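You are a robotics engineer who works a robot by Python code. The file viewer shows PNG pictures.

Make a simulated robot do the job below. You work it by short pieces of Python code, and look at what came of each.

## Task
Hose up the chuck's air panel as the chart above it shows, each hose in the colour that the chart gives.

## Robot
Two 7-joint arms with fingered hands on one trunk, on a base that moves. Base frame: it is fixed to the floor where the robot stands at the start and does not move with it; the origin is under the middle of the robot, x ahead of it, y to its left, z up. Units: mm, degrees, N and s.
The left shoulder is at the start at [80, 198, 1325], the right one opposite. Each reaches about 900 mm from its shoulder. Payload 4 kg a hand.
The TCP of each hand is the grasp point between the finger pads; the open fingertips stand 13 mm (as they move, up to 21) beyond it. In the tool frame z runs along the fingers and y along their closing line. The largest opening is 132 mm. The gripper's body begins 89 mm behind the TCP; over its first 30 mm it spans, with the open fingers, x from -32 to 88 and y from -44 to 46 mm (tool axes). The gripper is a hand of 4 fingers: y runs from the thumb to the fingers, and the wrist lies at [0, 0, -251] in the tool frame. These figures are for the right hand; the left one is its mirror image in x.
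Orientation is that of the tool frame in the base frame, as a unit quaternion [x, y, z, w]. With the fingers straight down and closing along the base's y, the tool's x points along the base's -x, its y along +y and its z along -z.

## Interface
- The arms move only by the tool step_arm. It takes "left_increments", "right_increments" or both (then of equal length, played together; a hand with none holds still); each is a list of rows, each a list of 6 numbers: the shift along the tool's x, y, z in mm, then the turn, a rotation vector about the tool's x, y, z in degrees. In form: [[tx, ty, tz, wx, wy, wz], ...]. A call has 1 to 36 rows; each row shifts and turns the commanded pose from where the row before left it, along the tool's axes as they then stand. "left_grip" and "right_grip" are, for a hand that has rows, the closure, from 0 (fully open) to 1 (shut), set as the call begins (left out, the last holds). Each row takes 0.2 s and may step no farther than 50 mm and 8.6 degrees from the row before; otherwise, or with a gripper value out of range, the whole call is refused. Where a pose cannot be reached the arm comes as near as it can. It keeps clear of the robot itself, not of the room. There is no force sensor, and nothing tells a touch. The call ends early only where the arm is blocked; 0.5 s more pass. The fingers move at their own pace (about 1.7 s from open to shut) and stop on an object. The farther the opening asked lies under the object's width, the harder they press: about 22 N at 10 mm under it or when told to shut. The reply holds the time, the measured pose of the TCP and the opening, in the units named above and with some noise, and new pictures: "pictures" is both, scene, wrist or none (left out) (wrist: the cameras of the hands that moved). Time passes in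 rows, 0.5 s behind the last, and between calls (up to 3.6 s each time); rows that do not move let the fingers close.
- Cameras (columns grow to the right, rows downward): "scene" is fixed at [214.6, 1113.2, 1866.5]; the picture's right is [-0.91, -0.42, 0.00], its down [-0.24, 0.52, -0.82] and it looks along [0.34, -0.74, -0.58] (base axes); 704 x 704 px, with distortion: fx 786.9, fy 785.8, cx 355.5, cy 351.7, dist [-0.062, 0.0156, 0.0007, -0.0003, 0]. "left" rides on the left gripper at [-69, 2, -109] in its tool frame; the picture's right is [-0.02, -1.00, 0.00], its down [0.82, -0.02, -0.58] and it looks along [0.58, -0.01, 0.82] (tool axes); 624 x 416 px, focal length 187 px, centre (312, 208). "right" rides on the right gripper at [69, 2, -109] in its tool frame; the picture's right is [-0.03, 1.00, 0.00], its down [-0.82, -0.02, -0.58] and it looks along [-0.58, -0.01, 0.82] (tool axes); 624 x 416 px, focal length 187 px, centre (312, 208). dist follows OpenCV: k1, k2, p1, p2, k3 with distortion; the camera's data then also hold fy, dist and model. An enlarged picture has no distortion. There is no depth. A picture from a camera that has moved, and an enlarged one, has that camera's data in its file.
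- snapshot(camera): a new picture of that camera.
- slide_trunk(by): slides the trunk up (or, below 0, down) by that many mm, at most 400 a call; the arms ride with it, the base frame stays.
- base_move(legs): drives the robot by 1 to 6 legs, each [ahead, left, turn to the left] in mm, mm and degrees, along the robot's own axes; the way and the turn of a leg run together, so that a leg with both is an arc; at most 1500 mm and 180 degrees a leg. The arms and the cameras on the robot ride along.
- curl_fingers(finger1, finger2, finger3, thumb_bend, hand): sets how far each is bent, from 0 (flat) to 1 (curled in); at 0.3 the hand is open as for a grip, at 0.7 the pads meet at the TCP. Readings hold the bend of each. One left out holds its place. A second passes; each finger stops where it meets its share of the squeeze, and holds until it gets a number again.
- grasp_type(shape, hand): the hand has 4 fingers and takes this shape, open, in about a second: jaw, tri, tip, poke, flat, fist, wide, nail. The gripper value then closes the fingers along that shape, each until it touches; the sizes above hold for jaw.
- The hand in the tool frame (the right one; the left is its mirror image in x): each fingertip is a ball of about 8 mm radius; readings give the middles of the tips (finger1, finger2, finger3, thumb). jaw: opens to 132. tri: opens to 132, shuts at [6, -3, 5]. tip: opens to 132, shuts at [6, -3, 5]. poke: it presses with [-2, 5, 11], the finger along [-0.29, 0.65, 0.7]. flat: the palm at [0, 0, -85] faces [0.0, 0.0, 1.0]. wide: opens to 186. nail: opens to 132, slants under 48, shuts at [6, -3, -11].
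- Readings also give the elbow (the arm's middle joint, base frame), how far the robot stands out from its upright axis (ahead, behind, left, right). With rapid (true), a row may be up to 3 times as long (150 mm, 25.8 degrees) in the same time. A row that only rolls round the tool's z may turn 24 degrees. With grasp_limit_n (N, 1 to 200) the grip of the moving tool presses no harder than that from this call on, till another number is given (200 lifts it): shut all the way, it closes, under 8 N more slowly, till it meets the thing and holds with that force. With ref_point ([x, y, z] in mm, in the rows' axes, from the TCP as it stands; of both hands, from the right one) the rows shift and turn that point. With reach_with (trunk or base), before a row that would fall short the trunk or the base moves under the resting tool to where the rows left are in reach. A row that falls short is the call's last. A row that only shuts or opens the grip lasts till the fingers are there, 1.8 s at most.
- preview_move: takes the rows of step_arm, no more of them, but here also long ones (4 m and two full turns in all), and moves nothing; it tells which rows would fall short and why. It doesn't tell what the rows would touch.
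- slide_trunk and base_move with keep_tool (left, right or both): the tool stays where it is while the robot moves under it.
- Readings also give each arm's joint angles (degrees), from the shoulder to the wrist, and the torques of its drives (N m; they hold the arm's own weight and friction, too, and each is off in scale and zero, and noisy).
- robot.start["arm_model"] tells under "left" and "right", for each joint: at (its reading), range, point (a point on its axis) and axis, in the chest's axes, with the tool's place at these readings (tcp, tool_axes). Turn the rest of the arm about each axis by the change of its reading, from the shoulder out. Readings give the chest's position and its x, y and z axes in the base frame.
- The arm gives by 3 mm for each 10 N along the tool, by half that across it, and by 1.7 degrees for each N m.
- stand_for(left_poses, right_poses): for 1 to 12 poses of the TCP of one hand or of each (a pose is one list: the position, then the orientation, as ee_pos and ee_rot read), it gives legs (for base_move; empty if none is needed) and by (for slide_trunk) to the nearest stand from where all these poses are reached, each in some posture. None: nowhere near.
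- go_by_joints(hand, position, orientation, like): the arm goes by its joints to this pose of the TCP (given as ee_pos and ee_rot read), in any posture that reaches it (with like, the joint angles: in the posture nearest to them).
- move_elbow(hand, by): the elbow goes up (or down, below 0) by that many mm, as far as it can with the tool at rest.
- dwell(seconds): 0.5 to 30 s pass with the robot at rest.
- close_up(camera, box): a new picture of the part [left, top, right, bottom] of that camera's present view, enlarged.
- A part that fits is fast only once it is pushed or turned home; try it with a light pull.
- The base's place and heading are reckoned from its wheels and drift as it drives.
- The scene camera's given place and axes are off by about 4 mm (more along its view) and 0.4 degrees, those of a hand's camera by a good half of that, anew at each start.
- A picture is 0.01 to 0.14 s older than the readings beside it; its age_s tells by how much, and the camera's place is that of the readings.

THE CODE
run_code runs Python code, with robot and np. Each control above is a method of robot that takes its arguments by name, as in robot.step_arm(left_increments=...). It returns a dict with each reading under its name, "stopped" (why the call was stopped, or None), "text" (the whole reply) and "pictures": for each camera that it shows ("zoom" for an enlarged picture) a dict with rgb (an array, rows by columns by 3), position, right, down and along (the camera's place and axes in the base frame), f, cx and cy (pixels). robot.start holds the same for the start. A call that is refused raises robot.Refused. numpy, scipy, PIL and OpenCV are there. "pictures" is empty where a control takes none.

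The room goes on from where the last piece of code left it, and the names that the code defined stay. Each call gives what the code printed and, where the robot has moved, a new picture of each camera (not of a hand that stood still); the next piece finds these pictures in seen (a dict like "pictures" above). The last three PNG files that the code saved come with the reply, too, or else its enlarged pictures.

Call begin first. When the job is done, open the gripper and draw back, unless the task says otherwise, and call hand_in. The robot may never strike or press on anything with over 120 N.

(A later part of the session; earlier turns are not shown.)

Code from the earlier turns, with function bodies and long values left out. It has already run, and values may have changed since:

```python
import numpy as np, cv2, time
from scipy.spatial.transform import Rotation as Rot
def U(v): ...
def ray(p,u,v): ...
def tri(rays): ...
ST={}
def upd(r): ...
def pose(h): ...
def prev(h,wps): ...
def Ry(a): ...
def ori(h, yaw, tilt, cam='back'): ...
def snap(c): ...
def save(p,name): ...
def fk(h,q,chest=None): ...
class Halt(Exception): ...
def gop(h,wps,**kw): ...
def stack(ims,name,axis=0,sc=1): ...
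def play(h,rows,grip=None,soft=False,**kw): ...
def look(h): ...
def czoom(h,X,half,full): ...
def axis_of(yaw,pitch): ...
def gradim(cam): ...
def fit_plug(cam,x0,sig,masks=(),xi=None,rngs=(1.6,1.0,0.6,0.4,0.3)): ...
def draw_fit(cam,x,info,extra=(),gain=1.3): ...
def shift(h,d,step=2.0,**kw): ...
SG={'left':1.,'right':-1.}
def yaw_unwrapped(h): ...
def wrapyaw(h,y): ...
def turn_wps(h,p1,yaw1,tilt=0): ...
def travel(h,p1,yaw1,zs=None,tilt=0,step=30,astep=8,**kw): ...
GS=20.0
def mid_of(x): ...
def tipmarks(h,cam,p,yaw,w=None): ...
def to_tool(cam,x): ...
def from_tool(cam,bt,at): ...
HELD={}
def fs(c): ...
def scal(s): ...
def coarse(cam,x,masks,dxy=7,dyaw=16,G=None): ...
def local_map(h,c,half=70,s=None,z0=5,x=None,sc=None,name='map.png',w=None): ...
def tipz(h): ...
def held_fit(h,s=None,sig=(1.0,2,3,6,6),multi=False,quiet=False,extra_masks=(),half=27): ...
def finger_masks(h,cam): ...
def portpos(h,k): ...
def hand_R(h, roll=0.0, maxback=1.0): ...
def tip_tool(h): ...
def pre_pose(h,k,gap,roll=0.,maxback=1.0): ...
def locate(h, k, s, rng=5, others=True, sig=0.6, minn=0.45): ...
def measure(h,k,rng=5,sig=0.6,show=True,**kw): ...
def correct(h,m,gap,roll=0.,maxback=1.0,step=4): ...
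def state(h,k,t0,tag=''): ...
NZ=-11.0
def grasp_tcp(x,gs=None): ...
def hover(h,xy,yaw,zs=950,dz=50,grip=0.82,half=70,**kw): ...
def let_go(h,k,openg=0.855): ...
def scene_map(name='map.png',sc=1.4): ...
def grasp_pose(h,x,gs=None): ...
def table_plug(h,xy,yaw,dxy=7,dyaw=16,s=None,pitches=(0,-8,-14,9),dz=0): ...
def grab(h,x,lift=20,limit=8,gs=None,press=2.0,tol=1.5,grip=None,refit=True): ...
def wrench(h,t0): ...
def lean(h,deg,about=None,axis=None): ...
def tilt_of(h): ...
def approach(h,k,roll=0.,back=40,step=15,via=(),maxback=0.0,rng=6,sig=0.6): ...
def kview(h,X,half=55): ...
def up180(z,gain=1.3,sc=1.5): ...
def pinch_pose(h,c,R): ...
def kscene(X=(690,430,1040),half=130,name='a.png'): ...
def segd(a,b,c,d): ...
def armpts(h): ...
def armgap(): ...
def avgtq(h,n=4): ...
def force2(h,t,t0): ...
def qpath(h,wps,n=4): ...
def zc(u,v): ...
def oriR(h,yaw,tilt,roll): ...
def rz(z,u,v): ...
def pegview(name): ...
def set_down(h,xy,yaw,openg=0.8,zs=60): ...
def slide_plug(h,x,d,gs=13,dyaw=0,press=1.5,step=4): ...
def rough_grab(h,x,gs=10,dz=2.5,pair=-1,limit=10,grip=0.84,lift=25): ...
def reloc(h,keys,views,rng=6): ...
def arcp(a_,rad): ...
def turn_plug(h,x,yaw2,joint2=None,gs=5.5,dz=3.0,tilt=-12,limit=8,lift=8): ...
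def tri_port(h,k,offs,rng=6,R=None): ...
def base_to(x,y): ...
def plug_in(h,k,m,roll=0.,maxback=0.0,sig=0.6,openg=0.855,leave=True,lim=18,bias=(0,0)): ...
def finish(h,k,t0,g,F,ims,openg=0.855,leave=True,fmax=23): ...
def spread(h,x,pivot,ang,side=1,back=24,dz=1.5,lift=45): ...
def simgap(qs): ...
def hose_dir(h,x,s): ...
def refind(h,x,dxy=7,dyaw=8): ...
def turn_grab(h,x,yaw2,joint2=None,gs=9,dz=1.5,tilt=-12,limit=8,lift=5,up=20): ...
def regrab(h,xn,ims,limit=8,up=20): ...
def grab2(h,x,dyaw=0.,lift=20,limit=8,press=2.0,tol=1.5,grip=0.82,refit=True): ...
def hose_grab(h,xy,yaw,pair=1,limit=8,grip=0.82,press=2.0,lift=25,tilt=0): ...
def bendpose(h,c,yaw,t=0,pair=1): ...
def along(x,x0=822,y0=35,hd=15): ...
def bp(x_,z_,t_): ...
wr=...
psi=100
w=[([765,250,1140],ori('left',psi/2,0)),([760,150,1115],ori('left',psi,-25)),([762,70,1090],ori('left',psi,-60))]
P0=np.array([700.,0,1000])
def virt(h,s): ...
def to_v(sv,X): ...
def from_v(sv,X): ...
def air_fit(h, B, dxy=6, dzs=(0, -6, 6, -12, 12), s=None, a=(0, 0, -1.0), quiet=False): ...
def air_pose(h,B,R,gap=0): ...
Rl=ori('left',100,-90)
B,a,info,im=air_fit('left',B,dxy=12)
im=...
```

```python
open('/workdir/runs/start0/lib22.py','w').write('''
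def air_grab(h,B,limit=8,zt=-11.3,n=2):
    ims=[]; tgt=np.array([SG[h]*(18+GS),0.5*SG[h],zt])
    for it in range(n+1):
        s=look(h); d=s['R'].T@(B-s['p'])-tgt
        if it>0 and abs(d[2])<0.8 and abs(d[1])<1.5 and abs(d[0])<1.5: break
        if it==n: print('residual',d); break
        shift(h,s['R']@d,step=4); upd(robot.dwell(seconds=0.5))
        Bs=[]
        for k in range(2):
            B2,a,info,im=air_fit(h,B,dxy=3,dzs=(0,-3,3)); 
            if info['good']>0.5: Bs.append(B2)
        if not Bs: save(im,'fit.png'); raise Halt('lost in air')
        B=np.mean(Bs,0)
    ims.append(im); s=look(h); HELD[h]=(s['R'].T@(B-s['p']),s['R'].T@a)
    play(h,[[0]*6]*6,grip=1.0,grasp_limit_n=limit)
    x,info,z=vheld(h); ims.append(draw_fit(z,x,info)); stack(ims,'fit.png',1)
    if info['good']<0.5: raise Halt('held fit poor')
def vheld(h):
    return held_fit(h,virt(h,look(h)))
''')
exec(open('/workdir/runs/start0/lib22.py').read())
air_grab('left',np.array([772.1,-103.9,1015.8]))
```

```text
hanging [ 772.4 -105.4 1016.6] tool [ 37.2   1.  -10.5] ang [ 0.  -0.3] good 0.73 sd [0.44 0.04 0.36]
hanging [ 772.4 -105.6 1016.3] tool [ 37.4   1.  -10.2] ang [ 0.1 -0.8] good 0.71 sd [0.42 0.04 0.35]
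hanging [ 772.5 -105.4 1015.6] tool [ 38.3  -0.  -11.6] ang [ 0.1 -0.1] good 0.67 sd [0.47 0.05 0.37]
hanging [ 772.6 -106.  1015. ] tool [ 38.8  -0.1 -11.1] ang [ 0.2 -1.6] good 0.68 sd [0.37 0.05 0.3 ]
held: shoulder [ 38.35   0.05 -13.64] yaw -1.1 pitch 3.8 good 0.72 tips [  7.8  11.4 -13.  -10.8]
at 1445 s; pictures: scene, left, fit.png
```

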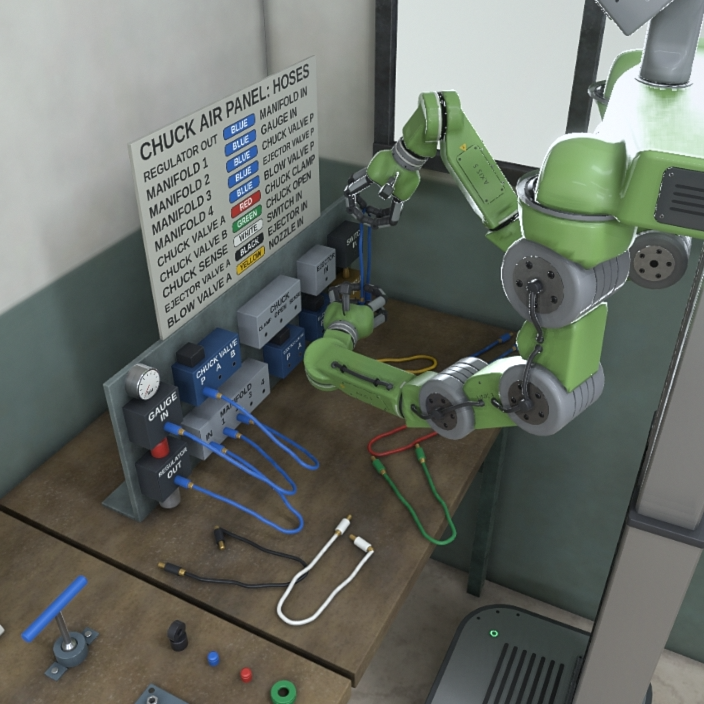

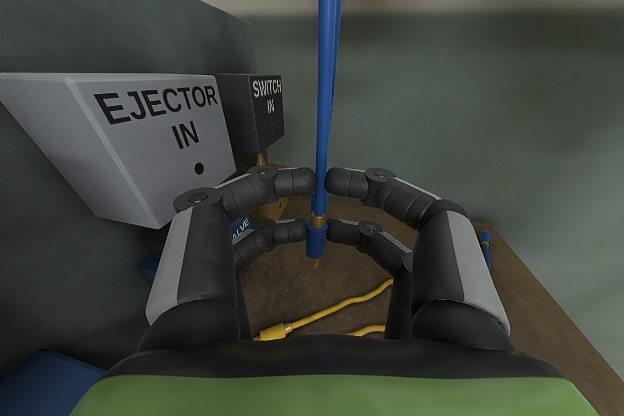

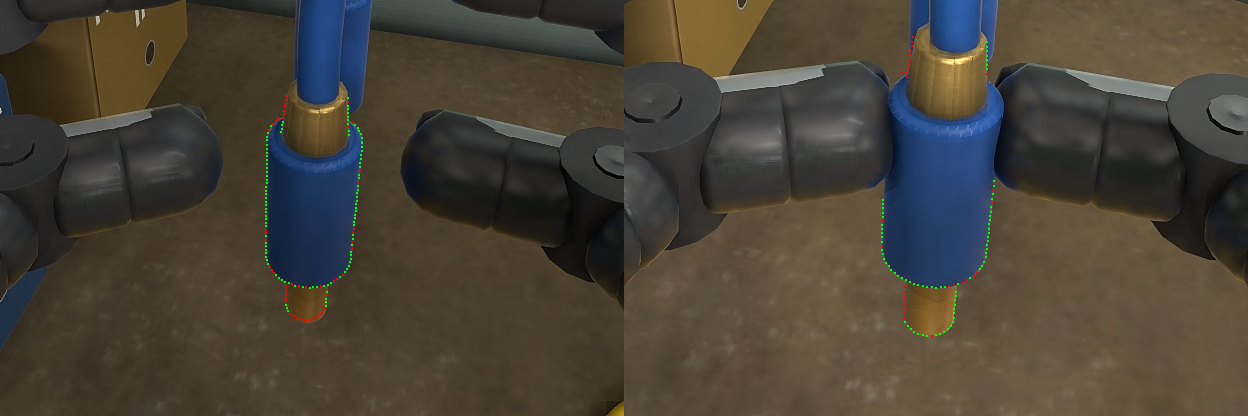

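```python
open('/workdir/runs/start0/lib23.py','w').write('''
def rows_n(p0,R0,p1,R1,n):
    rv=Rot.from_matrix(R0.T@R1).as_rotvec(); rows=[]; R=R0; d=(np.array(p1,float)-p0)/n
    for i in range(n):
        rows.append([float(v) for v in np.r_[R.T@d,np.degrees(rv/n)]]); R=R@Rot.from_rotvec(rv/n).as_matrix()
    return rows
def armpts(h,q):
    p,R,pts=fk(h,q); return np.vstack([pts[2:],p])
def gap_of(ql,qr):
    def dens(P): return np.vstack([P[i]+(P[i+1]-P[i])*t for i in range(len(P)-1) for t in np.linspace(0,1,8)])
    A=dens(armpts('left',ql)); B=dens(armpts('right',qr)); return np.linalg.norm(A[:,None]-B[None],axis=2).min()
def plan2(wl,wr,n=2):
    ql=qpath('left',wl,n); qr=qpath('right',wr,n)
    for a,b in zip(ql,qr): print(a.round(0),b.round(0),'gap %.0f'%gap_of(a[:7],b[:7]))
def go2(wl,wr,step=10,astep=4,**kw):
    for h,w in (('left',wl),('right',wr)):
        t=prev(h,w)
        if not t.startswith('every row'): print(h,t); raise Halt('preview')
    L=[];Rr=[]; a=pose('left'); b=pose('right')
    for (pl,Rl_),(pr,Rr_) in zip(wl,wr):
        pl=np.array(pl,float); pr=np.array(pr,float)
        n=int(np.ceil(max(1,np.linalg.norm(pl-a[0])/step,np.linalg.norm(pr-b[0])/step,np.degrees(Rot.from_matrix(a[1].T@Rl_).magnitude())/astep,np.degrees(Rot.from_matrix(b[1].T@Rr_).magnitude())/astep)))
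        L+=rows_n(a[0],a[1],pl,Rl_,n); Rr+=rows_n(b[0],b[1],pr,Rr_,n); a=(pl,Rl_); b=(pr,Rr_)
    for i in range(0,len(L),36):
        r=upd(robot.step_arm(left_increments=L[i:i+36],right_increments=Rr[i:i+36],**kw))
        if r['stopped']: print('STOPPED',r['stopped']); raise Halt(r['stopped'])
    print('off',(pose('left')[0]-a[0]).round(1),(pose('right')[0]-b[0]).round(1))
''')
exec(open('/workdir/runs/start0/lib23.py').read())
wl=[([765,-70,1150],ori('left',100,-78)),([765,-40,1235],ori('left',100,-60)),([770,-35,1290],ori('left',95,-50))]
wr=[bendpose('right',(775,-150,1290),-80,42),bendpose('right',(775,-190,1300),-80,44),bendpose('right',(775,-200,1285),-80,42)]
plan2(wl,wr,1)
```

```text
[-16. -20.  71.  50.  95. -79.  39.   0.] [  4. -26.  90.  85. 133. 135. 117.   0.] gap 145
[ -15.  -17.   90.   46.   83. -102.   70.    0.] [ 12. -25.  89.  85. 139. 135. 113.   0.] gap 144
[ -16.    2.   93.   32.   88. -122.   83.    0.] [ 14. -25.  89.  84. 140. 135. 112.   0.] gap 148
at 1445 s; pictures: none, as the robot has not moved
```

```python
go2(wl,wr,step=8,astep=3)
vheld('left'); kscene(np.array([760,-100,1230.]),120,'a.png')
```

```text
off [-0.5 -0.4  0.4] [-0.3  1.4  0.6]
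held: shoulder [ 38.13   0.18 -13.07] yaw -1.6 pitch 1.4 good 0.77 tips [  7.8  11.4 -13.  -10.8]
at 1453 s; pictures: scene, right, left, a.png
```

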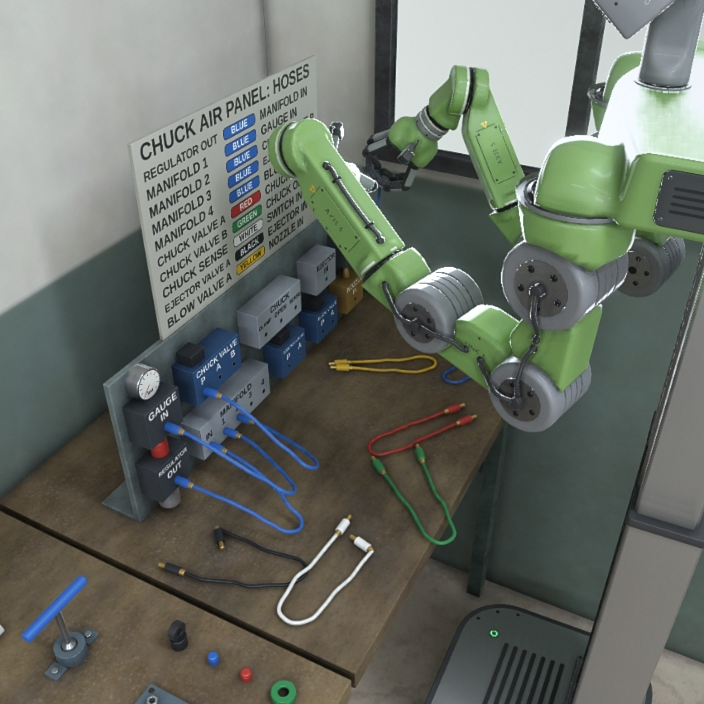

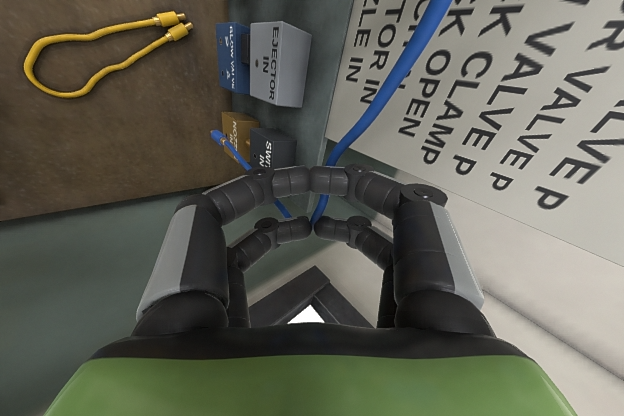

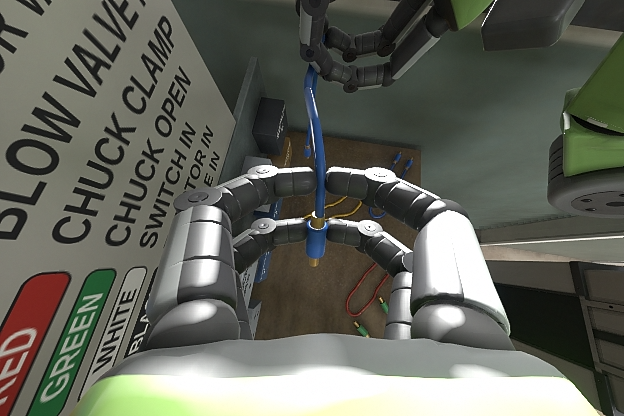

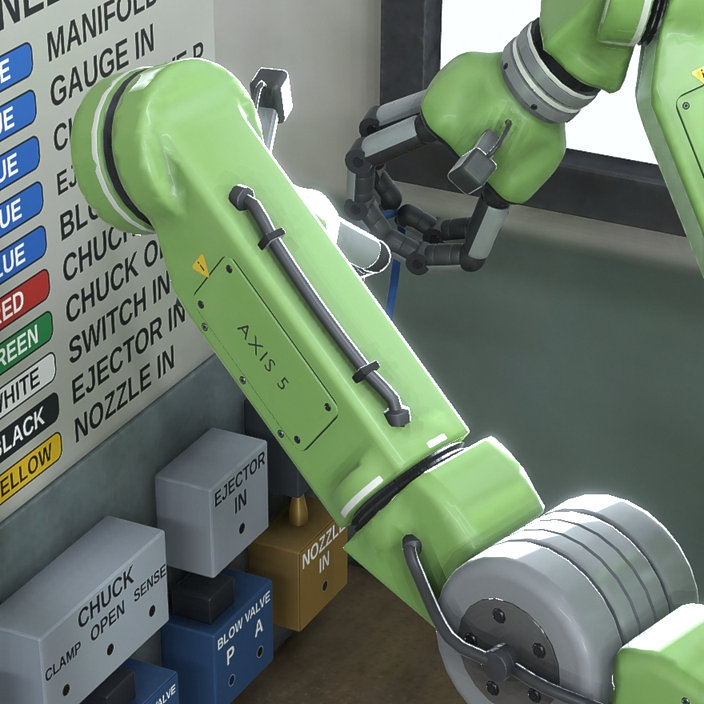

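```python
wl=[([770,-30,1320],ori('left',92,-45))]
wr=[bendpose('right',(772,-165,1200),-82,28)]
plan2(wl,wr,1); go2(wl,wr,step=6,astep=3)
play('right',[[0]*6]*5,grip=0.7); kscene(np.array([760,-100,1180.]),120,'a.png')
gop('right',[bendpose('right',(750,-230,1215),-82,30)],step=8,verbose=False)
vheld('left')
```

```text
[ -17.   13.   90.   28.   94. -135.   93.    0.] [  6. -26.  87.  76. 130. 139. 114.   0.] gap 131
off [-0.5 -0.5 -2.6] [ 0.9  1.4 -1.3]
held: shoulder [38.07  1.32 -8.99] yaw -1.6 pitch -3.7 good 0.26 tips [  2.9  10.  -11.7  -7.5]
at 1461 s; pictures: scene, right, left, a.png
```

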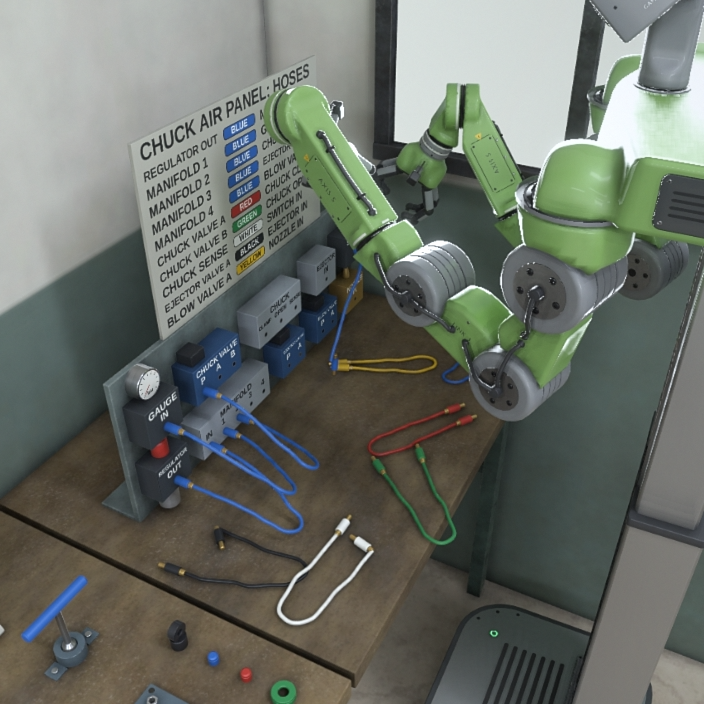

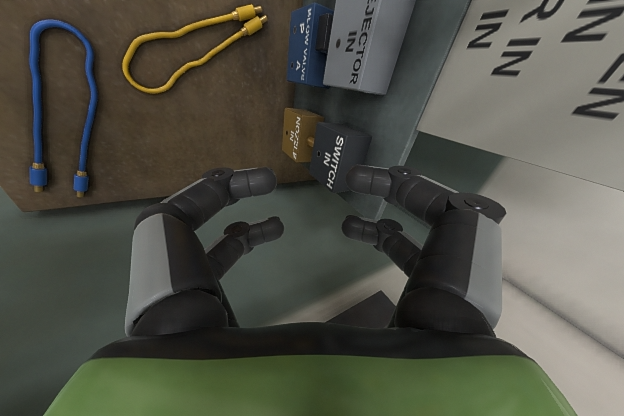

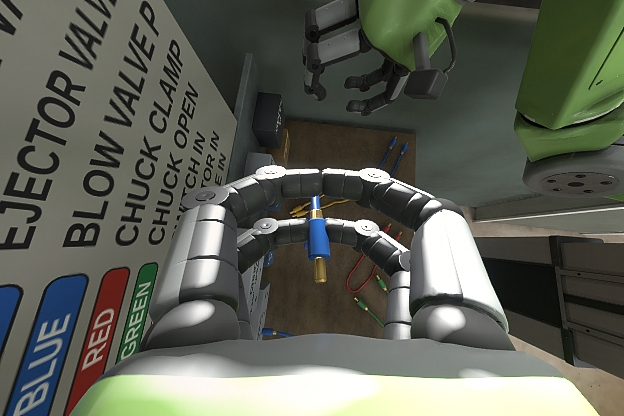

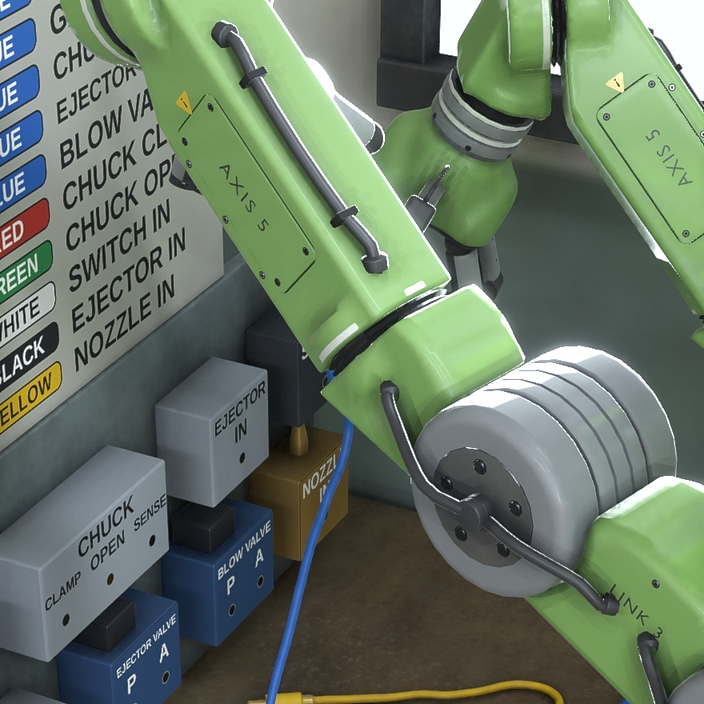

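```python
s=virt('left',look('left')); best=None
for pt in (20,30,40,50):
    for dz in (-2,0,3):
        a=axis_of(0,pt); x0=np.r_[P0+s['R']@np.array([18,0,NZ+dz])+20*a,0,pt]; z=czoom('left',x0[:3]-8*a,32,s)
        x,info=fit_plug(z,x0,[3,2,3,5,8],finger_masks('left',z))
        if best is None or info['good']>best[1]['good']: best=(x,info,z)
x,info,z=best; bt,at=to_tool(z,x); print(bt,x[3:],info['good']); save(draw_fit(z,x,info),'fit.png')
print(ST['right_joint angles'],ST['left_joint angles'])
Q=[ST['right_joint angles'],(8,-27,85,85,125,90,100),(8,-27,85,85,100,30,80),(8,-27,85,85,55,-20,70),(8,-27,85,85,35,-70,50),(8,-22,80,75,45,-130,40)]
for a,b in zip(Q[:-1],Q[1:]):
    for t in (0.5,1):
        q=np.array(a)+(np.array(b)-np.array(a))*t; p,R,pts=fk('right',q); print(q.round(0),p.round(0),pts[5].round(0),R[:,2].round(2),R[:,0].round(2))
print(qpath('left',[([765,70,1420],ori('left',92,-65))],2))
```

```text
[ 28.33  -2.02 -28.27] [ 5.66 45.44] 0.39
[18.7, -27.0, 88.7, 78.1, 133.8, 143.8, 102.1] [-17.4, 13.4, 89.7, 28.9, 94.4, -135.5, 93.9]
[ 13. -27.  87.  82. 129. 117. 101.] [ 788. -275. 1254.] [ 627. -184. 1424.] [ 0.64 -0.36 -0.68] [-0.13  0.82 -0.56]
[  8. -27.  85.  85. 125.  90. 100.] [ 814. -301. 1346.] [ 625. -155. 1425.] [ 0.75 -0.58 -0.31] [-0.03  0.44 -0.9 ]
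[  8. -27.  85.  85. 112.  60.  90.] [ 792. -336. 1477.] [ 625. -155. 1425.] [ 0.66 -0.72  0.2 ] [-0.02 -0.29 -0.96]
[  8 -27  85  85 100  30  80] [ 770. -283. 1586.] [ 625. -155. 1425.] [ 0.58 -0.51  0.64] [-0.21 -0.85 -0.49]
[  8. -27.  85.  85.  78.   5.  75.] [ 769. -196. 1628.] [ 625. -155. 1425.] [ 0.57 -0.16  0.8 ] [-0.51 -0.84  0.19]
[  8 -27  85  85  55 -20  70] [ 815. -126. 1588.] [ 625. -155. 1425.] [0.75 0.11 0.65] [-0.59 -0.3   0.74]
[  8. -27.  85.  85.  45. -45.  60.] [ 859. -104. 1503.] [ 625. -155. 1425.] [0.93 0.2  0.31] [-0.36  0.29  0.89]
[  8 -27  85  85  35 -70  50] [ 875. -134. 1401.] [ 625. -155. 1425.] [ 0.99  0.08 -0.1 ] [-0.    0.77  0.64]
[   8.  -24.   82.   80.   40. -100.   45.] [ 857. -150. 1260.] [ 650. -159. 1403.] [ 0.82  0.03 -0.57] [0.17 0.94 0.31]
[   8  -22   80   75   45 -130   40] [ 794. -189. 1160.] [ 673. -162. 1379.] [ 0.48 -0.11 -0.87] [ 0.07  0.99 -0.08]
[[  -7.3    11.23   93.     30.92  109.91 -137.51   95.35    0.  ]
 [   2.43   12.03   93.     32.42  124.75 -137.93   97.13    0.  ]]
at 1471 s; pictures: fit.png
```

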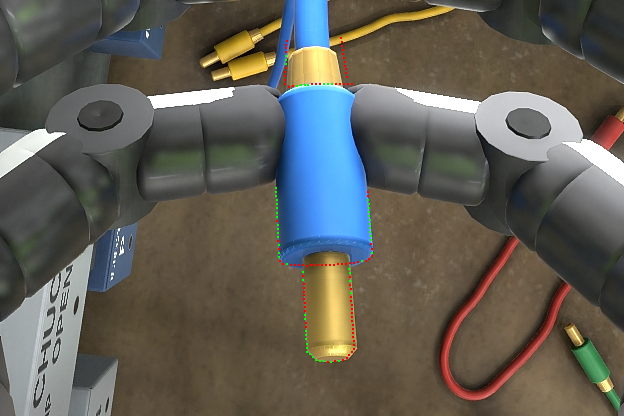

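```python
Q=[ST['right_joint angles'],(5,-27,88,100,140,110,105),(0,-27,88,110,155,60,100),(0,-27,88,110,150,25,100),(0,-27,88,110,85,0,100),(0,-27,88,110,20,-25,100),(0,-27,88,110,20,-60,80),(0,-27,88,100,35,-100,60),(5,-25,85,82,50,-135,40)]
for a,b in zip(Q[:-1],Q[1:]):
    for t in (0.5,1):
        q=np.array(a)+(np.array(b)-np.array(a))*t; p,R,pts=fk('right',q); print(q.round(0),p.round(0),pts[5].round(0),R[:,2].round(2),R[:,0].round(2))
print(qpath('left',[([770,30,1400],ori('left',92,-55)),([760,150,1425],ori('left',92,-65))],2))
```

```text
[ 12. -27.  88.  89. 137. 127. 104.] [ 781. -202. 1295.] [ 595. -168. 1460.] [ 0.74 -0.13 -0.66] [-0.17  0.91 -0.38]
[  5. -27.  88. 100. 140. 110. 105.] [ 785. -175. 1405.] [ 551. -132. 1489.] [ 0.93 -0.17 -0.33] [-0.08  0.78 -0.62]
[  2. -27.  88. 105. 148.  85. 102.] [ 774. -168. 1519.] [ 528. -121. 1499.] [ 0.98 -0.19  0.08] [ 0.17  0.56 -0.81]
[  0 -27  88 110 155  60 100] [ 718. -145. 1632.] [ 502. -112. 1508.] [ 0.86 -0.13  0.5 ] [ 0.51  0.34 -0.79]
[  0. -27.  88. 110. 152.  42. 100.] [ 675. -157. 1684.] [ 502. -112. 1508.] [ 0.69 -0.18  0.7 ] [ 0.72  0.12 -0.68]
[  0 -27  88 110 150  25 100] [ 622. -151. 1725.] [ 502. -112. 1508.] [ 0.48 -0.16  0.87] [ 0.86 -0.11 -0.5 ]
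[  0. -27.  88. 110. 118.  12. 100.] [ 564. -154. 1748.] [ 503. -112. 1508.] [ 0.25 -0.17  0.95] [ 0.64 -0.72 -0.29]
[  0 -27  88 110  85   0 100] [ 542. -113. 1756.] [ 503. -112. 1508.] [ 0.16 -0.    0.99] [ 0.07 -1.   -0.01]
[  0. -27.  88. 110.  52. -12. 100.] [ 572.  -77. 1747.] [ 503. -112. 1508.] [0.28 0.14 0.95] [-0.52 -0.81  0.27]
[  0 -27  88 110  20 -25 100] [ 628.  -92. 1724.] [ 503. -112. 1508.] [0.5  0.08 0.86] [-0.82 -0.27  0.5 ]
[  0. -27.  88. 110.  20. -42.  90.] [ 681.  -91. 1684.] [ 503. -112. 1508.] [0.71 0.08 0.7 ] [-0.71  0.07  0.7 ]
[  0 -27  88 110  20 -60  80] [ 721. -102. 1632.] [ 503. -112. 1508.] [0.87 0.04 0.5 ] [-0.47  0.41  0.79]
[  0. -27.  88. 105.  28. -80.  70.] [ 776.  -96. 1536.] [ 528. -112. 1499.] [0.99 0.06 0.15] [-0.15  0.65  0.74]
[   0  -27   88  100   35 -100   60] [ 798.  -97. 1436.] [ 553. -112. 1489.] [ 0.98  0.06 -0.21] [0.05 0.86 0.5 ]
[   2.  -26.   86.   91.   42. -118.   50.] [ 807. -123. 1319.] [ 598. -125. 1460.] [ 0.83  0.01 -0.56] [0.11 0.98 0.18]
[   5  -25   85   82   50 -135   40] [ 784. -156. 1220.] [ 638. -140. 1425.] [ 0.58 -0.06 -0.81] [-0.04  0.99 -0.11]
[[ -11.59   14.88   93.     26.17  103.75 -138.07   95.5     0.  ]
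 [  -5.88   17.72   93.     26.48  114.38 -141.4    99.47    0.  ]
 [   3.77   14.61   93.     30.67  129.42 -147.48  103.65    0.  ]
 [  13.27   14.16   93.     29.77  144.08 -153.41  106.92    0.01]]
at 1471 s; pictures: none, as the robot has not moved
```

```python
gop('left',[([770,30,1400],ori('left',92,-58)),([755,130,1425],ori('left',92,-68))],step=5,astep=3,verbose=False)
print(np.array(ST['left_fingertips'])[:,1])
def goq(h,q):
    p,R,_=fk(h,np.array(q,float)); r=upd(robot.go_by_joints(hand=h,position=[float(v) for v in p],orientation=[float(v) for v in Rot.from_matrix(R).as_quat()],like=[float(v) for v in q]))
    print(r['stopped'],ST[h+'_joint angles'],pose(h)[0].round(0))
    if r['stopped']: raise Halt(r['stopped'])
for q in Q[1:4]: goq('right',q)
```

```text
[  2.9  10.  -11.7  -7.5]
None [5.4, -24.7, 85.5, 101.9, 139.3, 112.4, 103.5] [ 784. -173. 1401.]
None [-0.2, -23.6, 84.2, 112.4, 154.1, 62.2, 99.2] [ 718. -142. 1627.]
None [0.5, -24.2, 84.0, 112.9, 152.1, 26.7, 97.2] [ 621. -149. 1722.]
at 1490 s; pictures: scene, right, left
```

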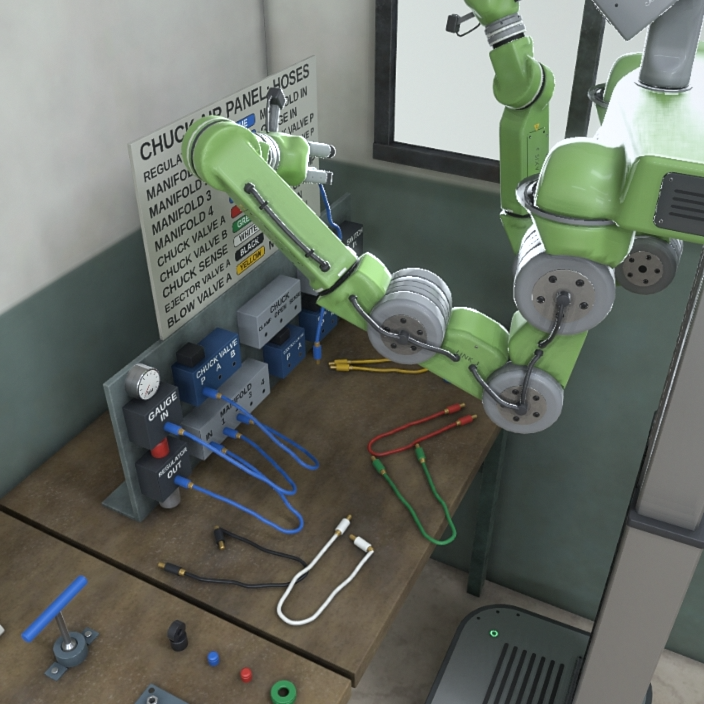

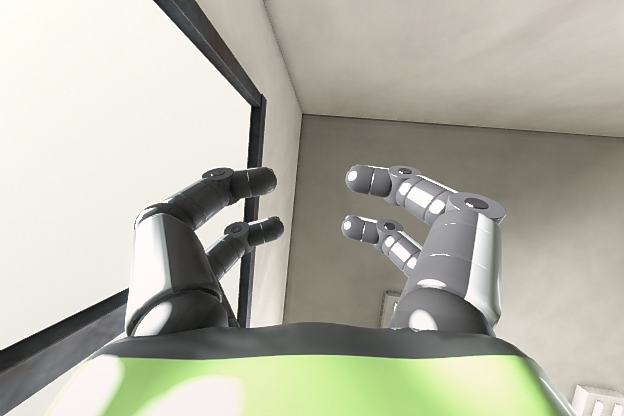

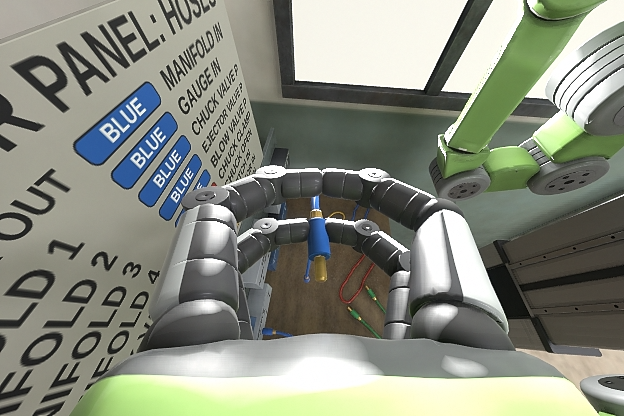

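```python
for q in Q[5:]: goq('right',q)
for psi in (-90,-100):
    w=[([760,-150,1150],ori('right',psi,-5)),([755,-100,1100],ori('right',psi,-45)),([750,20,1050],ori('right',psi,-90)),([755,100,1050],ori('right',psi,-90))]
    q=qpath('right',w,2); print(psi); print(q.round(0)); print(fk('right',q[-1,:7])[2].round(0))
```

```text
None [0.7, -25.5, 86.5, 110.9, 21.3, -26.1, 99.9] [ 629.  -91. 1727.]
None [0.3, -27.6, 89.6, 109.5, 20.6, -60.4, 80.0] [ 719.  -99. 1635.]
None [0.0, -32.3, 92.8, 98.2, 33.6, -96.9, 58.4] [ 798.  -96. 1436.]
None [5.2, -33.7, 96.1, 74.5, 44.3, -126.0, 33.9] [ 785. -155. 1219.]
-90
[[   6.  -18.   93.   58.   69. -155.   58.    0.]
 [   8.   -5.   93.   31.   78. -162.   67.   20.]
 [  15.   -7.   93.   28.  100. -162.   68.    0.]
 [  21.   -7.   84.   26.  111. -154.   59.    0.]
 [  21.   -7.   72.   25.  121. -142.   47.    0.]
 [  16.   -1.   55.   19.  135. -134.   32.    0.]
 [  10.   -3.   56.   21.  131. -126.   28.    0.]
 [   5.   -4.   56.   23.  128. -118.   24.    0.]]
[[ 332. -108. 1510.]
 [ 332. -108. 1410.]
 [ 319. -107. 1243.]
 [ 472. -122. 1166.]
 [ 556. -131. 1105.]
 [ 755. -151. 1050.]
 [ 755.  -81. 1050.]]
-100
[[   6.  -18.   93.   59.   67. -154.   63.    0.]
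 [   8.   -7.   93.   34.   78. -162.   77.   19.]
 [  16.  -13.   93.   35.   95. -156.   73.    0.]
 [  22.  -16.   85.   38.  105. -145.   61.    0.]
 [  22.  -18.   74.   39.  115. -130.   46.    0.]
 [  17.  -14.   59.   32.  129. -121.   28.    0.]
 [  11.  -16.   59.   34.  126. -112.   24.    0.]
 [   5.  -17.   59.   35.  123. -104.   20.    0.]]
[[ 332. -108. 1510.]
 [ 332. -108. 1410.]
 [ 283. -103. 1250.]
 [ 422. -117. 1150.]
 [ 510. -127. 1094.]
 [ 711. -148. 1050.]
 [ 723.  -79. 1050.]]
at 1498 s; pictures: scene, right
```

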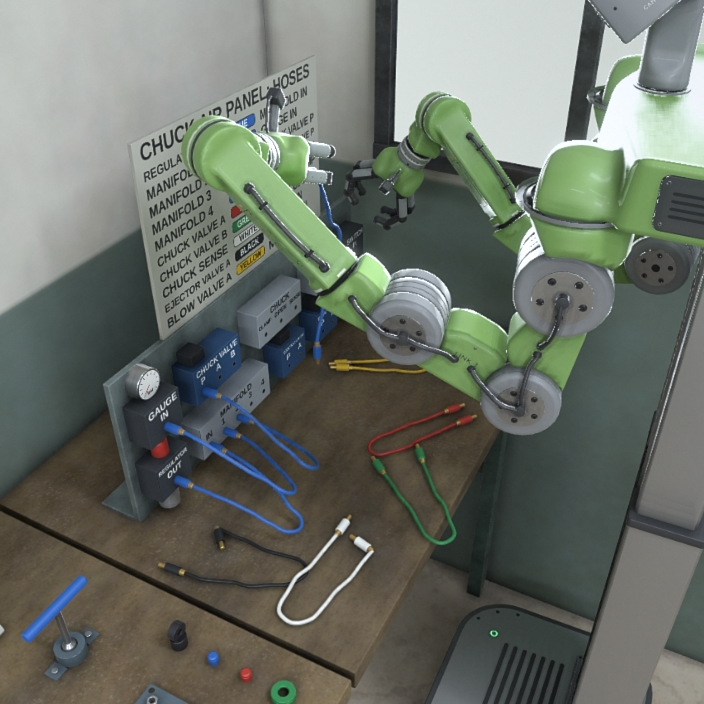

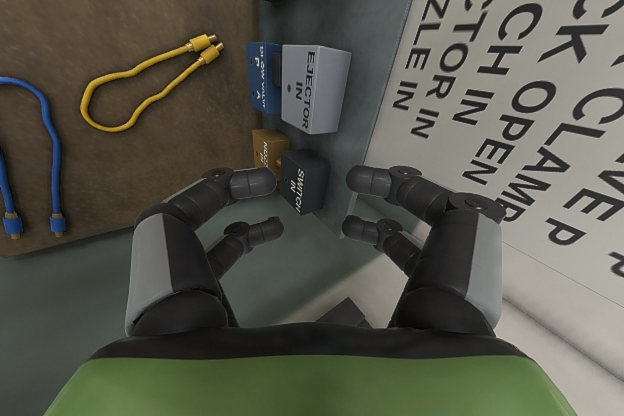

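```python
sc=scal(snap('scene')); sl=look('left'); print(pose('left')[0])
Bm,res=tri([ray(sc,317.5,352),ray(sl,308,275)]); print(Bm,res)
B=Bm-[0,0,13]; Rr=ori('right',-100,-90)
w=[([770,-130,1130],Ry(-20)@ori('right',-100,-25)),([752,B[1]-150,1075],ori('right',-100,-62)),(air_pose('right',B,Rr,70),Rr)]
q=qpath('right',w,2); print(q.round(0)); print(fk('right',q[-1,:7])[2].round(0), gap_of(ST['left_joint angles'],q[-1,:7]))
```

```text
[ 758.   131.4 1424.8]
[ 763.26  100.02 1052.7 ] [2.99 2.99]
[[  13.  -31.   93.   69.   64. -130.   42.    0.]
 [  20.  -29.   92.   58.   79. -130.   44.    0.]
 [  22.  -26.   88.   46.   95. -130.   46.    0.]
 [  22.  -20.   81.   35.  110. -131.   46.    0.]
 [  19.  -20.   75.   34.  118. -123.   38.    0.]
 [  14.  -19.   68.   31.  128. -116.   28.    0.]]
[[ 332. -108. 1510.]
 [ 332. -108. 1410.]
 [ 280.  -94. 1251.]
 [ 425. -132. 1168.]
 [ 512. -155. 1115.]
 [ 709. -206. 1078.]
 [ 721. -137. 1078.]] 358.1156942691581
at 1498 s; pictures: none, as the robot has not moved
```

```python
gop('right',w,step=15,astep=6,verbose=False,grip=0.8)
upd(robot.dwell(seconds=1))
B,a,info,im=air_fit('right',B,dxy=14,dzs=(0,-8,8,-16,16)); save(im,'fit.png')
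kscene(np.array([760,30,1120.]),130,'a.png')
```

```text
hanging [ 764.9  108.7 1041.8] tool [-35.9  -1.4  68.3] ang [0.2 0.6] good 0.65 sd [0.38 0.04 0.6 ]
at 1504 s; pictures: scene, right, fit.png, a.png
```

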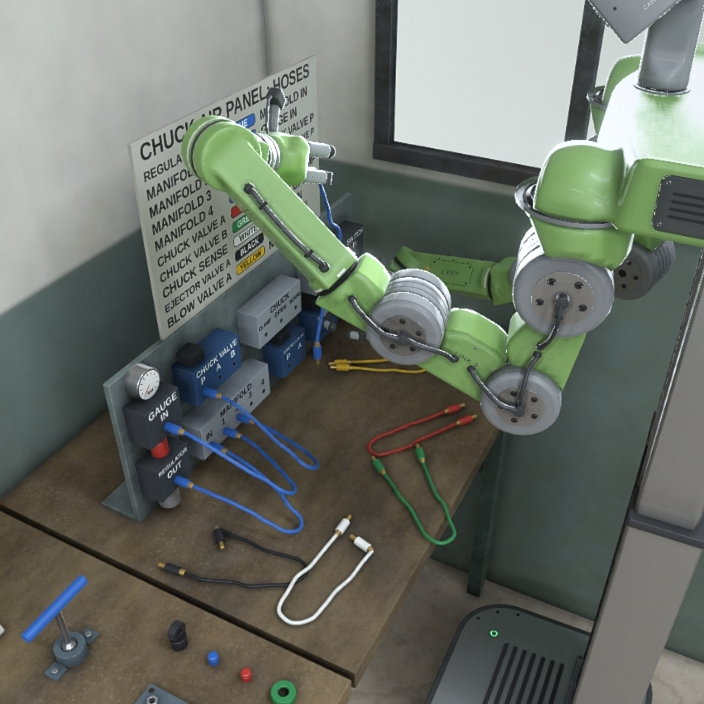

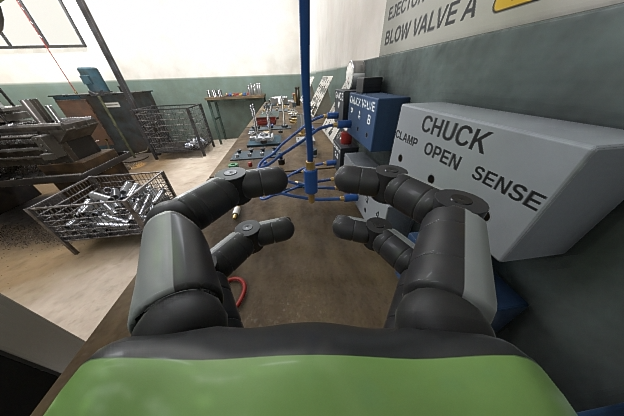

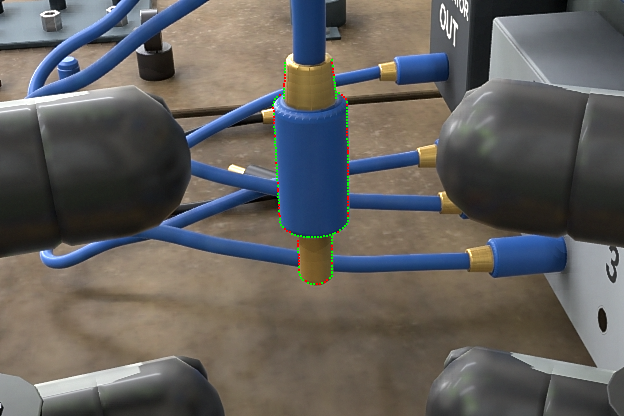

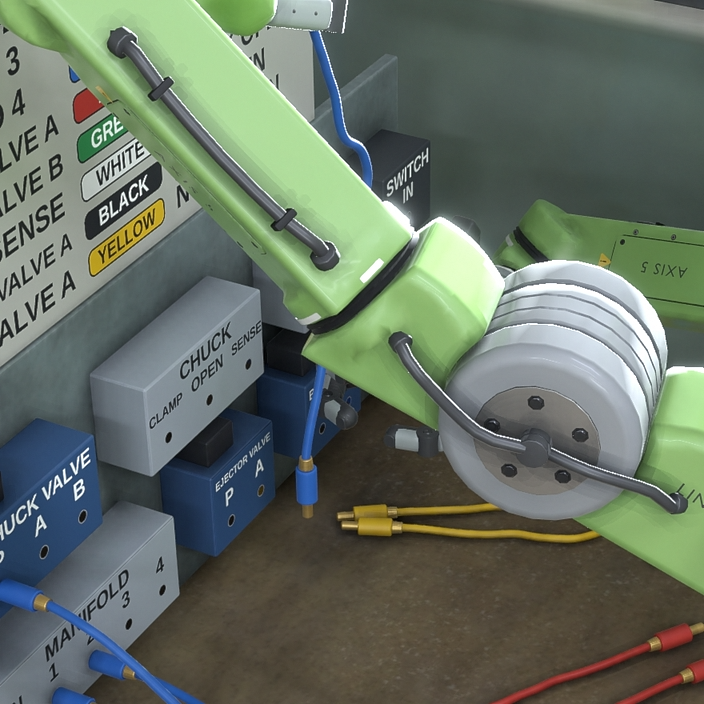

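```python
gop('right',[(air_pose('right',B,Rr,14),Rr)],step=6,astep=6,verbose=False)
Bs=[]
for i in range(5):
    B1,a,info,im=air_fit('right',B,dxy=6); upd(robot.dwell(seconds=0.5+0.1*(i%3)))
    if info['good']>0.5: Bs.append(B1)
Bs=np.array(Bs); print(Bs.std(0)); save(im,'a.png')
if len(Bs)>2 and Bs.std(0).max()<1.3: air_grab('right',Bs.mean(0),zt=-10.5)
```

```text
hanging [ 764.2  108.5 1042.4] tool [-37.    1.8   2.6] ang [0.1 0. ] good 0.75 sd [0.42 0.04 0.41]
hanging [ 763.9  106.7 1043. ] tool [-36.3   1.8   1.4] ang [0.1 0.3] good 0.69 sd [0.43 0.04 0.42]
hanging [ 764.   107.  1042.8] tool [-36.5   1.8   1.6] ang [0.1 0.3] good 0.76 sd [0.42 0.04 0.41]
hanging [ 764.   107.  1042.8] tool [-36.6   1.8   1.6] ang [0.1 0.3] good 0.75 sd [0.42 0.04 0.4 ]
hanging [ 763.9  107.  1042.8] tool [-36.5   1.8   1.5] ang [0.1 0.4] good 0.75 sd [0.43 0.04 0.42]
[0.1  0.61 0.23]
hanging [ 763.9  107.9 1041.5] tool [-38.8  -0.9 -10.4] ang [ 0.2 -0.5] good 0.68 sd [0.35 0.04 0.29]
hanging [ 764.   108.  1041.4] tool [-38.9  -0.9 -10.4] ang [ 0.2 -0.4] good 0.7 sd [0.36 0.04 0.29]
held: shoulder [-38.94   0.52 -13.14] yaw 0.6 pitch 4.3 good 0.75 tips [  6.3  12.2 -11.8  -7.5]
at 1513 s; pictures: scene, right, a.png, fit.png
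```

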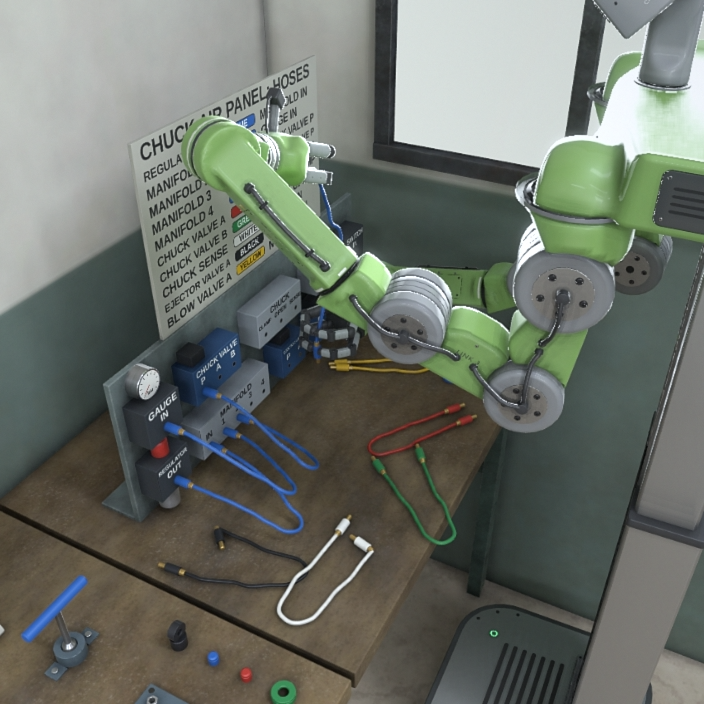

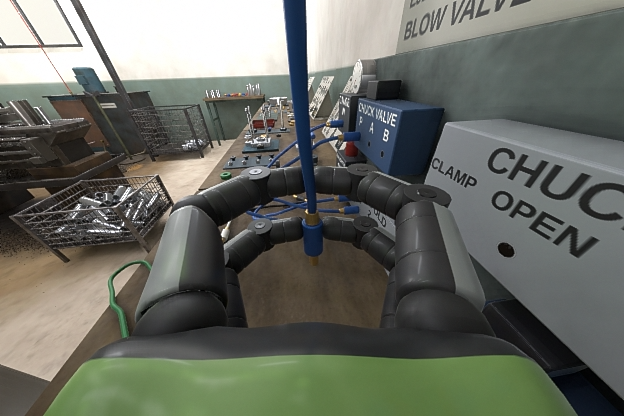

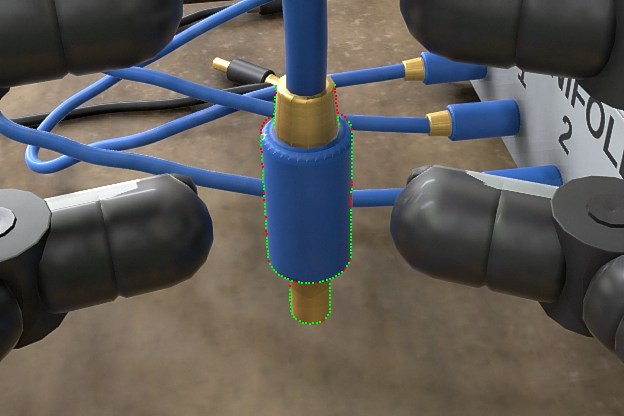

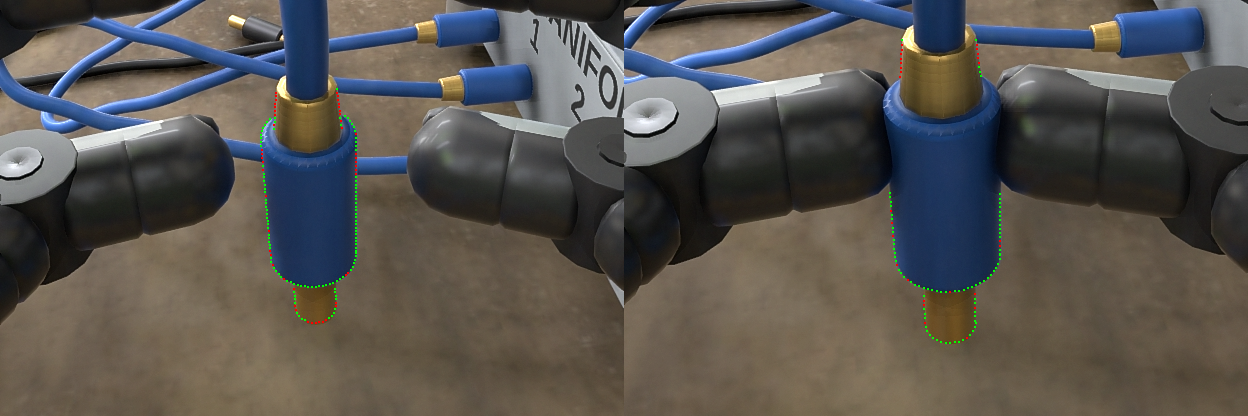

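```python
wl=[([755,190,1330],ori('left',92,-68)),([745,190,1230],ori('left',95,-70)),([745,120,1160],ori('left',98,-76)),([752,0,1110],ori('left',100,-84))]
wr=[([768,20,1115],Ry(-8)@ori('right',-100,-48)),([790,-60,1225],Ry(-28)@ori('right',-50,-5)),([800,-100,1345],ori('right',0,47)),([805,-100,1410],ori('right',0,57))]
plan2(wl,wr,2)
```

```text
[  15.    2.   93.   36.  142. -150.   99.    0.] [   7.  -28.   85.   35.  103. -105.   33.    0.] gap 294
[  19.   -3.   92.   36.  146. -155.   95.    0.] [   8.  -30.   93.   43.   88. -116.   46.    0.] gap 274
[  20.  -11.   88.   43.  140. -149.   86.    0.] [   2.  -20.   93.   52.   80. -138.   44.    0.] gap 239
[  20.  -17.   83.   49.  134. -144.   77.    0.] [  -6.  -15.   91.   64.   65. -151.   28.    0.] gap 254
[  16.  -22.   77.   55.  125. -131.   65.    0.] [  -6.  -10.   84.   77.   64. -157.    6.    0.] gap 257
[  12.  -25.   72.   58.  118. -119.   55.    0.] [  -2.   -2.   76.   90.   68. -159.  -20.    0.] gap 293
[   3.  -25.   66.   59.  111. -103.   43.    0.] [  -2.    1.   74.   93.   67. -157.  -21.    0.] gap 296
[ -6. -23.  60.  56. 109. -88.  32.   0.] [  -2.    5.   73.   94.   65. -156.  -23.    0.] gap 290
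at 1513 s; pictures: none, as the robot has not moved
```

```python
go2(wl,wr,step=10,astep=4)
vheld('right'); print(np.array(ST['left_fingertips'])[:,1]); kscene(np.array([770,-40,1230.]),130,'a.png')
```

```text
off [ 1.4 -0.2 -0.7] [-2.4  1.8  1.9]
held: shoulder [-38.12   0.52 -12.34] yaw 0.7 pitch -1.9 good 0.89 tips [  4.5  12.2 -11.8  -6.7]
[  2.9  10.  -11.7  -7.5]
at 1526 s; pictures: scene, right, left, a.png
```

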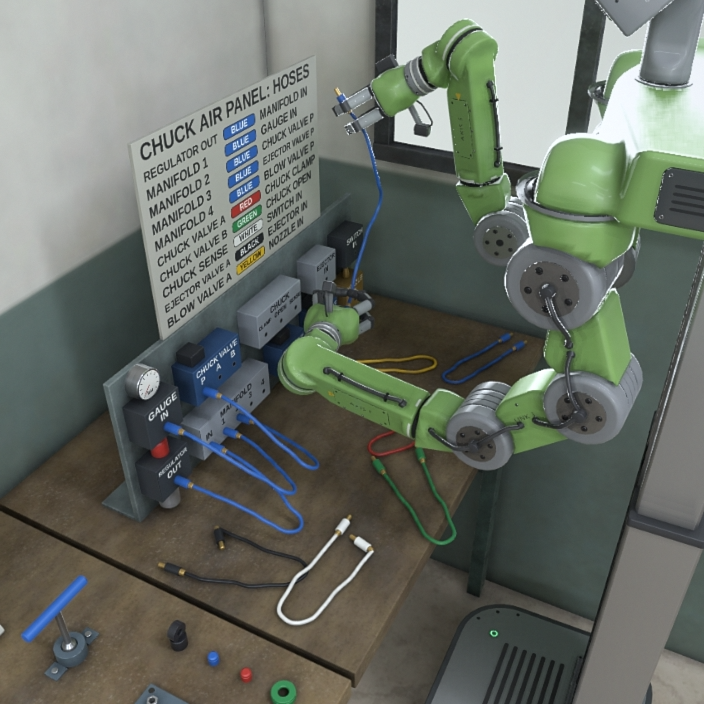

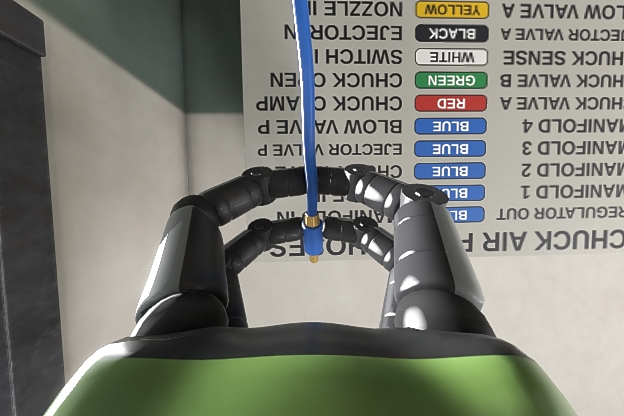

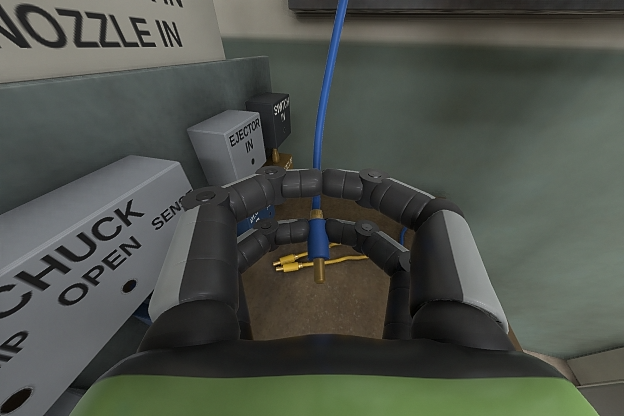

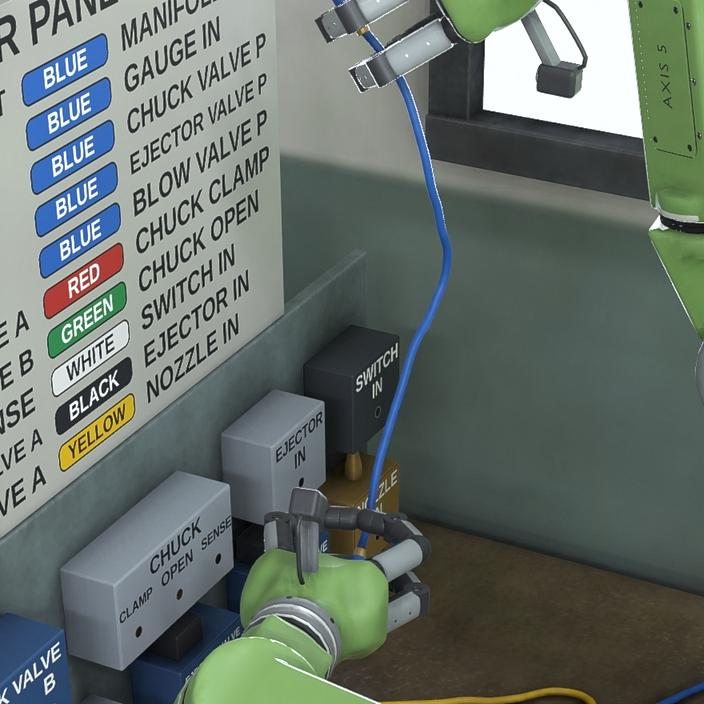

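```python
Rl=ori('left',100,-86)
gop('left',[([762,-78,1082],Rl)],step=6,astep=3,verbose=False)
play('left',[[0]*6]*5,grip=0.78)
gop('left',[([752,-20,1075],Rl)],step=6,astep=3,verbose=False)
upd(robot.dwell(seconds=8))
kscene(np.array([770,-80,1100.]),80,'a.png')
B,a,info,im=air_fit('left',np.array([770,-105,1030.]),dxy=16,dzs=(0,-8,8,-16,16)); save(im,'fit.png')
```

```text
hanging [ 762.8 -106.9 1024.9] tool [43.7 -4.5 89.9] ang [-0.7 -3.7] good 0.07 sd [1.92 0.21 3.19]
at 1542 s; pictures: scene, left, a.png, fit.png
```

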